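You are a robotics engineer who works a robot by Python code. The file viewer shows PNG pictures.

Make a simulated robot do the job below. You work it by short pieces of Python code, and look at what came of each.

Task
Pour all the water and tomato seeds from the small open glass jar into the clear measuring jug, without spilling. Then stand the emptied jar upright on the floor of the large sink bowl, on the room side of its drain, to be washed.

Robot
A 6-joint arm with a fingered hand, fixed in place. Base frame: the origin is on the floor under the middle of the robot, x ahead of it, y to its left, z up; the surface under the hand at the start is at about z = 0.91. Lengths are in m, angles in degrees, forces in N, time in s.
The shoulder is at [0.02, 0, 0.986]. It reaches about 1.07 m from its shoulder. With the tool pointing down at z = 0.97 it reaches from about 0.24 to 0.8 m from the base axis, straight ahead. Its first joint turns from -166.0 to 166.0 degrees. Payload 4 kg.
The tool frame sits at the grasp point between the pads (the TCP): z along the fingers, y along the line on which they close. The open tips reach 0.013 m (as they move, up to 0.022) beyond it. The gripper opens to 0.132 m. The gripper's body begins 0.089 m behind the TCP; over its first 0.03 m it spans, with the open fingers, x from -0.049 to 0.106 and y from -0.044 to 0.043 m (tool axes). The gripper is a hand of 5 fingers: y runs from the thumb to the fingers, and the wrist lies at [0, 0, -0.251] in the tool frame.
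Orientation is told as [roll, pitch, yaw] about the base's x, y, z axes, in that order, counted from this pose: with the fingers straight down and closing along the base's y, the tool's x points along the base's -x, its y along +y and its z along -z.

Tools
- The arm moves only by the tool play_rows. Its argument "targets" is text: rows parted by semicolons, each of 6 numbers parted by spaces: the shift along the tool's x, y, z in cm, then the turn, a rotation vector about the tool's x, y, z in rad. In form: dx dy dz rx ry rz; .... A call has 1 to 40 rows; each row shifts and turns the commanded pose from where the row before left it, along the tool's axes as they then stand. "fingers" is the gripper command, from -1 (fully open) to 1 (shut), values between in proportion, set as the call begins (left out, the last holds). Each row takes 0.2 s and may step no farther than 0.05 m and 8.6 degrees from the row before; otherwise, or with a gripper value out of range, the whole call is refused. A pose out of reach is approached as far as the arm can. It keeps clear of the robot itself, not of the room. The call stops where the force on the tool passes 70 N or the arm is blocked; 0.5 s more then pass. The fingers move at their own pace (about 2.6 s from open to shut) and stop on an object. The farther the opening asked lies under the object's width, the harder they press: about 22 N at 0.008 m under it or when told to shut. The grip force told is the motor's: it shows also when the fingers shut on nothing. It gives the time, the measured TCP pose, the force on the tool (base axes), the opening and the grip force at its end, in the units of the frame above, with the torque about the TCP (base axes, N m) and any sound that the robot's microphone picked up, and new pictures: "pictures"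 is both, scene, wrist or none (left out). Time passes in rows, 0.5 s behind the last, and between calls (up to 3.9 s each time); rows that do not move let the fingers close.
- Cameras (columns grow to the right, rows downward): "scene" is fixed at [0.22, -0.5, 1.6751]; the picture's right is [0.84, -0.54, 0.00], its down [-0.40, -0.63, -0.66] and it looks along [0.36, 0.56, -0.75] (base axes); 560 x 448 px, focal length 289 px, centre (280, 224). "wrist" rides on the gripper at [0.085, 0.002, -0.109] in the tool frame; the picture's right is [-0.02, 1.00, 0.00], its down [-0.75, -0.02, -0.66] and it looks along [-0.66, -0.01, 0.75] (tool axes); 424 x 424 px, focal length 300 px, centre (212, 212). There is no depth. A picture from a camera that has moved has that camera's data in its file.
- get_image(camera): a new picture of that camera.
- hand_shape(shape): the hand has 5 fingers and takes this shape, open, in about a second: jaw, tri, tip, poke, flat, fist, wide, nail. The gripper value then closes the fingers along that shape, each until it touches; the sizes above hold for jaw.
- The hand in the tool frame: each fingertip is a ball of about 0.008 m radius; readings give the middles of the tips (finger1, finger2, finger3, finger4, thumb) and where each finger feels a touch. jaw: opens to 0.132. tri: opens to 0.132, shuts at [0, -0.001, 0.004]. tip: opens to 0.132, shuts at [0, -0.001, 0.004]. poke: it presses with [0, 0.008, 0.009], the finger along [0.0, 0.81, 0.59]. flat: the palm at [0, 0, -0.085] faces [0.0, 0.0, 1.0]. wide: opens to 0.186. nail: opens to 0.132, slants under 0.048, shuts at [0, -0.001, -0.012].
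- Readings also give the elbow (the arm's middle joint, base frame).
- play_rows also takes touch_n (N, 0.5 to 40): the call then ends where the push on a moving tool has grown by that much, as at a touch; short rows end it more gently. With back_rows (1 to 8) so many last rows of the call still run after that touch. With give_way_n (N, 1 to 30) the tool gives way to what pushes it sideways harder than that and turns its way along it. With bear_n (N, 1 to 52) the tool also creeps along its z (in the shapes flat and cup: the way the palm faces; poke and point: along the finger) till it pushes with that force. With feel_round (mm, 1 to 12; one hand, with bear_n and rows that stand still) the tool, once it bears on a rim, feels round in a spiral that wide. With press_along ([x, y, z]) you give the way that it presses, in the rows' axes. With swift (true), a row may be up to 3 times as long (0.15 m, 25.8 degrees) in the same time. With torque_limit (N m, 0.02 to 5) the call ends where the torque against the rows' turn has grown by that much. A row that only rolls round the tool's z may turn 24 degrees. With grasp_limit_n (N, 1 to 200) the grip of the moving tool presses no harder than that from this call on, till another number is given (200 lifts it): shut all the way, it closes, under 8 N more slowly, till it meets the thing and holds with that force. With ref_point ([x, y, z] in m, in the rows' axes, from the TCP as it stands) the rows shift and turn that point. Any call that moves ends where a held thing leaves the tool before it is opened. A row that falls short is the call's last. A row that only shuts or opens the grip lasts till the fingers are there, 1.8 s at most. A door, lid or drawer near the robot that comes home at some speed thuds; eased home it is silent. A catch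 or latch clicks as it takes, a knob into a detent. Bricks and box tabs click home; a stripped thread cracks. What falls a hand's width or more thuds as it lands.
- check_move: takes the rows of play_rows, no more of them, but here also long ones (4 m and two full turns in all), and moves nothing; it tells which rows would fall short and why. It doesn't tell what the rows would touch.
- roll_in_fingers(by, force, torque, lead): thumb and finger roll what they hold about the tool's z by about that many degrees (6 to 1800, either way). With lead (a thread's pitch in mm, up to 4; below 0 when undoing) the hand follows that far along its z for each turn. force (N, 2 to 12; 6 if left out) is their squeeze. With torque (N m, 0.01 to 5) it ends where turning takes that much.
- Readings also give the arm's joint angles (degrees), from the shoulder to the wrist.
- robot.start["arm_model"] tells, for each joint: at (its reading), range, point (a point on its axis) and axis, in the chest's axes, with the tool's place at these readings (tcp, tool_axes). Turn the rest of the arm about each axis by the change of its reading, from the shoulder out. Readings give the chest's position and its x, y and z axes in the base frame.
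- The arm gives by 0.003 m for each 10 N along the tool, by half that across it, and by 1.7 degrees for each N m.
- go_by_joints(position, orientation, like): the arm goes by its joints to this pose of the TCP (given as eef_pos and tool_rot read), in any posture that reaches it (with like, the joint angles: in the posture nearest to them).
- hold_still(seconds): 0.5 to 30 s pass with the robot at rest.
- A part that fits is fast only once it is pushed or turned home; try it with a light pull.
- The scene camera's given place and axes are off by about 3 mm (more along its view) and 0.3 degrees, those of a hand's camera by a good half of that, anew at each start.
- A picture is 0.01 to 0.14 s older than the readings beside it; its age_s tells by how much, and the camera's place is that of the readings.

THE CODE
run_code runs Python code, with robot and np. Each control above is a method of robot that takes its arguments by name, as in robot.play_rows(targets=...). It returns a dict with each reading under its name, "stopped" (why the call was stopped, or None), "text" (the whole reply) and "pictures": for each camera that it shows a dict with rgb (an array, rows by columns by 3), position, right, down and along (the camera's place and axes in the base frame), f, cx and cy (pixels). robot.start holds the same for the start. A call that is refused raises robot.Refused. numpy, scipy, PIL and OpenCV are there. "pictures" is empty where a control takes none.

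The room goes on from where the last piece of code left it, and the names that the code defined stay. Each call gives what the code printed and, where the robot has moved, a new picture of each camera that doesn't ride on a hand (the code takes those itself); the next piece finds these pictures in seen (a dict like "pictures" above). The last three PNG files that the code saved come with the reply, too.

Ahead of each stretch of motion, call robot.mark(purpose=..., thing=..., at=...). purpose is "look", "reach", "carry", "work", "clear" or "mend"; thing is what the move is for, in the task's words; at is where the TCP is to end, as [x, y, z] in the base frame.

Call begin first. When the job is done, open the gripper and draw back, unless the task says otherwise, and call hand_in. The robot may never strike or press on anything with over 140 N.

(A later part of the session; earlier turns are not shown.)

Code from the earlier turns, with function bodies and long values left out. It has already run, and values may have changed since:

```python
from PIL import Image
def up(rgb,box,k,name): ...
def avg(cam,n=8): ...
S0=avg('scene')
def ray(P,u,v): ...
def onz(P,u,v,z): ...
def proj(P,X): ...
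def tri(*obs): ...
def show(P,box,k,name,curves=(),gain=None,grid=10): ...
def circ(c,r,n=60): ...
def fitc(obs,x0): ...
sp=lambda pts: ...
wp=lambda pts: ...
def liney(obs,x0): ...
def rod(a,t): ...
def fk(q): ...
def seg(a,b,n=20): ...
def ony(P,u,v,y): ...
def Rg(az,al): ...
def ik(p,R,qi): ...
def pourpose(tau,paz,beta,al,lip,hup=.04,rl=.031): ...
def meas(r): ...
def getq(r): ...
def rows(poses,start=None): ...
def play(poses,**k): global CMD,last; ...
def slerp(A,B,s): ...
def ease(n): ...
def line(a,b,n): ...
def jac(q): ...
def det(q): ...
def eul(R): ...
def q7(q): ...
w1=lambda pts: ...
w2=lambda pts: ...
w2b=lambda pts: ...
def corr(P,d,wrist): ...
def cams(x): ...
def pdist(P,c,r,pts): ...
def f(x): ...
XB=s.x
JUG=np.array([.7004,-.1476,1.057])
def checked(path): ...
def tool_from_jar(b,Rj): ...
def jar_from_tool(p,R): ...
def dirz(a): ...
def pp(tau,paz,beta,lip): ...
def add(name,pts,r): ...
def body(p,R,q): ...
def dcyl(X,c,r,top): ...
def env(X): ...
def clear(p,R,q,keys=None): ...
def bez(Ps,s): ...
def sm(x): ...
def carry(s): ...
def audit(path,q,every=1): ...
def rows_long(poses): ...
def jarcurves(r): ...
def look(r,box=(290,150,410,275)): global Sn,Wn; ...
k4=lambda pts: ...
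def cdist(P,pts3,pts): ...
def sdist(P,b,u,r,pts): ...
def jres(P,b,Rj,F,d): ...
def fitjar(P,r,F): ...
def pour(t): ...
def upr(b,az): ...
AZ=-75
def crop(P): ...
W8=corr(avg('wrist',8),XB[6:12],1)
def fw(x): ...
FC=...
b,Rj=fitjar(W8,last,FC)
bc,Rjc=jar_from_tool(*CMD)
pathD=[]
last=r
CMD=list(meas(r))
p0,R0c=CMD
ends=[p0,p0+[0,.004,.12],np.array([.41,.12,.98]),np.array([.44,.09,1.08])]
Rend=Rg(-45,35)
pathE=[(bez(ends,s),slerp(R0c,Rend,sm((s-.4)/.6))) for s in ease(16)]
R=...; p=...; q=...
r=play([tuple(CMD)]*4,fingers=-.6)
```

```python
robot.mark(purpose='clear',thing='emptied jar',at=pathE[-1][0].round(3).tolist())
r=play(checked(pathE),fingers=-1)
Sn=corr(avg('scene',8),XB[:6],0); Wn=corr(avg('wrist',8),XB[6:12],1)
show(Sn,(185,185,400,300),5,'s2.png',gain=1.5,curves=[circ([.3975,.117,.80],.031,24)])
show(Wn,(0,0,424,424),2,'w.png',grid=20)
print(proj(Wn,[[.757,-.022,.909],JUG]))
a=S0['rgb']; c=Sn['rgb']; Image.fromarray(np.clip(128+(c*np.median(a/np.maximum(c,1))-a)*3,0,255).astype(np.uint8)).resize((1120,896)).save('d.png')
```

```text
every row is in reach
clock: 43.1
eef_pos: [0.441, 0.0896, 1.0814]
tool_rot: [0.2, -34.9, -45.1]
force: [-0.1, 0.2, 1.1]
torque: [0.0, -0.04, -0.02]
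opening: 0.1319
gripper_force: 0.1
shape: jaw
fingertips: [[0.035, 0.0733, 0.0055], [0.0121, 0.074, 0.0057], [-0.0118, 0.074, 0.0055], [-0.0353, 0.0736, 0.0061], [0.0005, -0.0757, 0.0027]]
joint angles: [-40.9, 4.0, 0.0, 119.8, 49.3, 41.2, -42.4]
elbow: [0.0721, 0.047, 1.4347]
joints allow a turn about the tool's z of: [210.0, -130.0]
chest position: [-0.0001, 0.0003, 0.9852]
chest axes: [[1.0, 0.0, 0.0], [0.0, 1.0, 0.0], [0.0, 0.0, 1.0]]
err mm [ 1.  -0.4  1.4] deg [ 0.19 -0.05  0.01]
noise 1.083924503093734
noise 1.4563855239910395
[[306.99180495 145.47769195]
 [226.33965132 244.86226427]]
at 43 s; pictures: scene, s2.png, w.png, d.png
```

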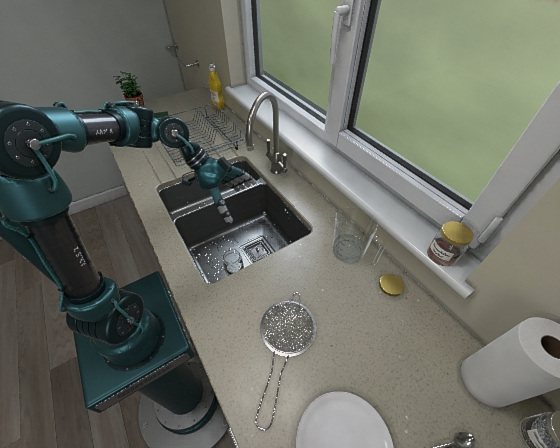

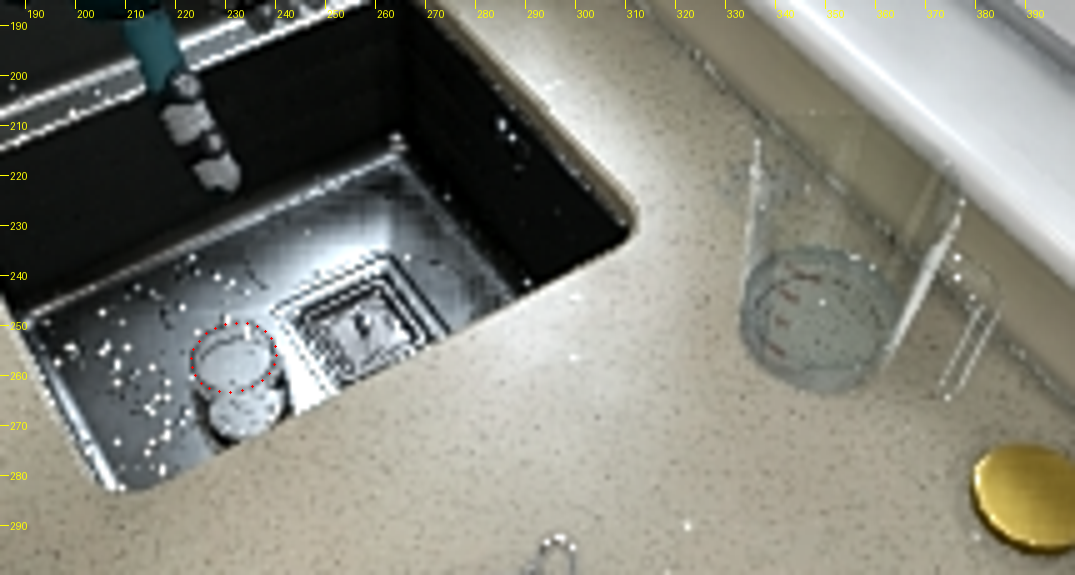

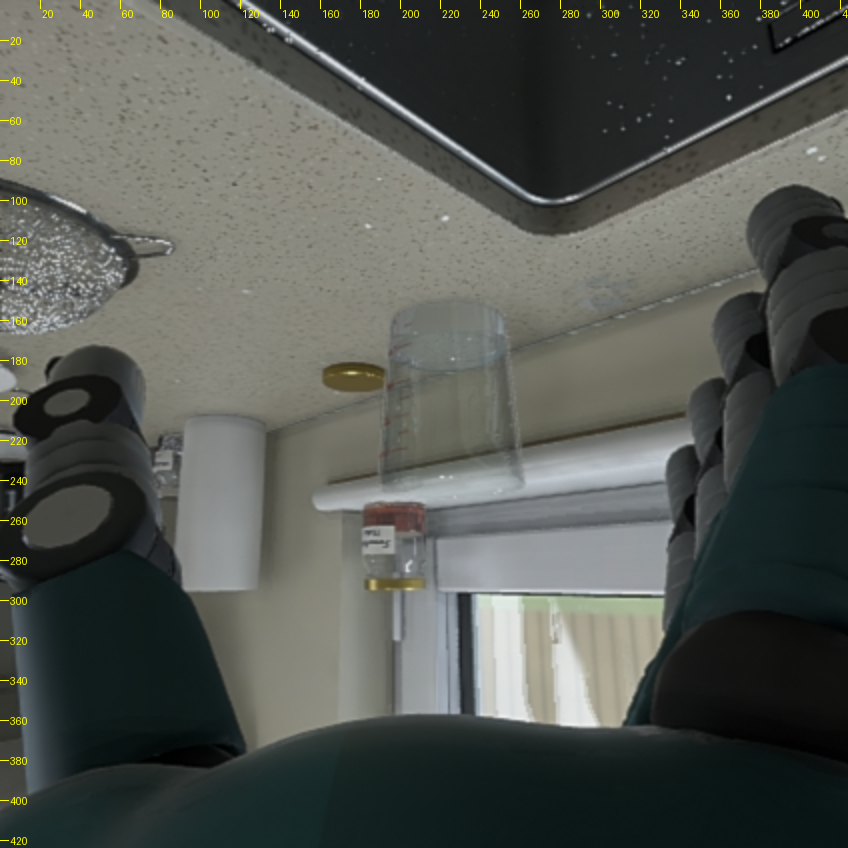

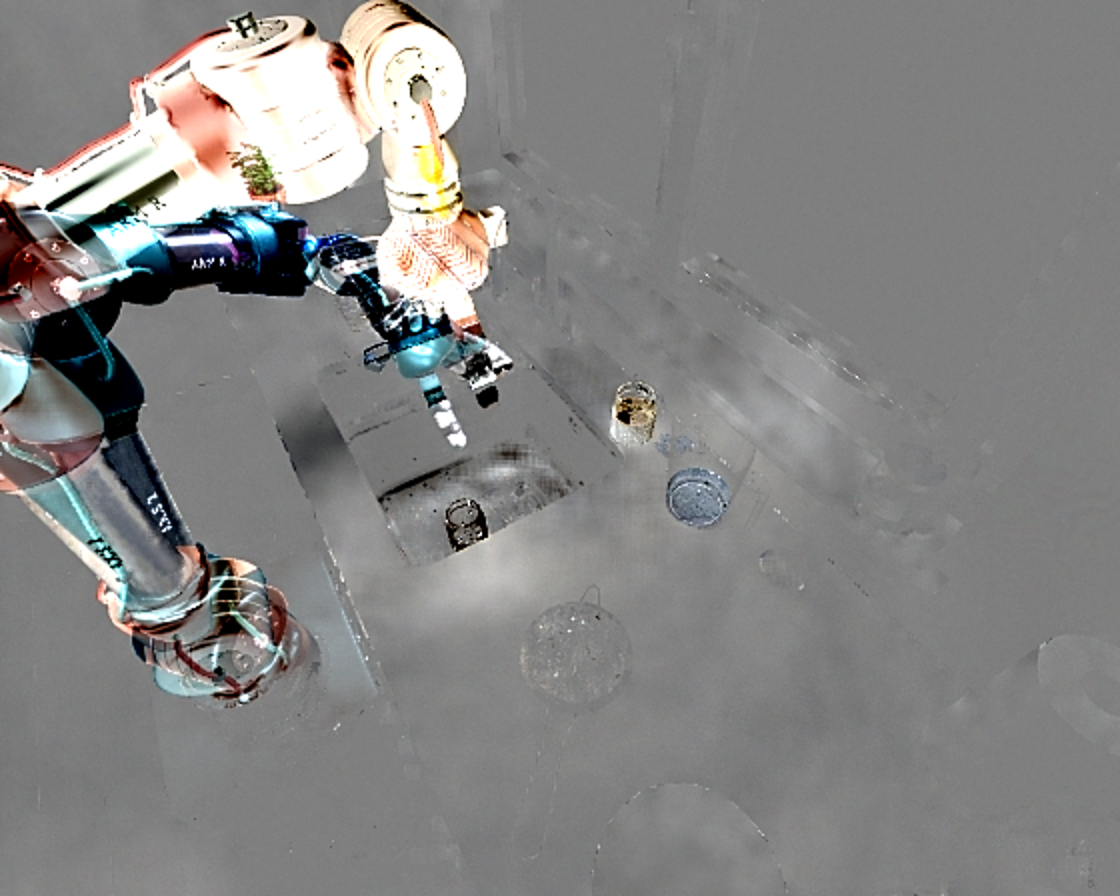

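Request:
hand_in()

```text
Handed in.
```

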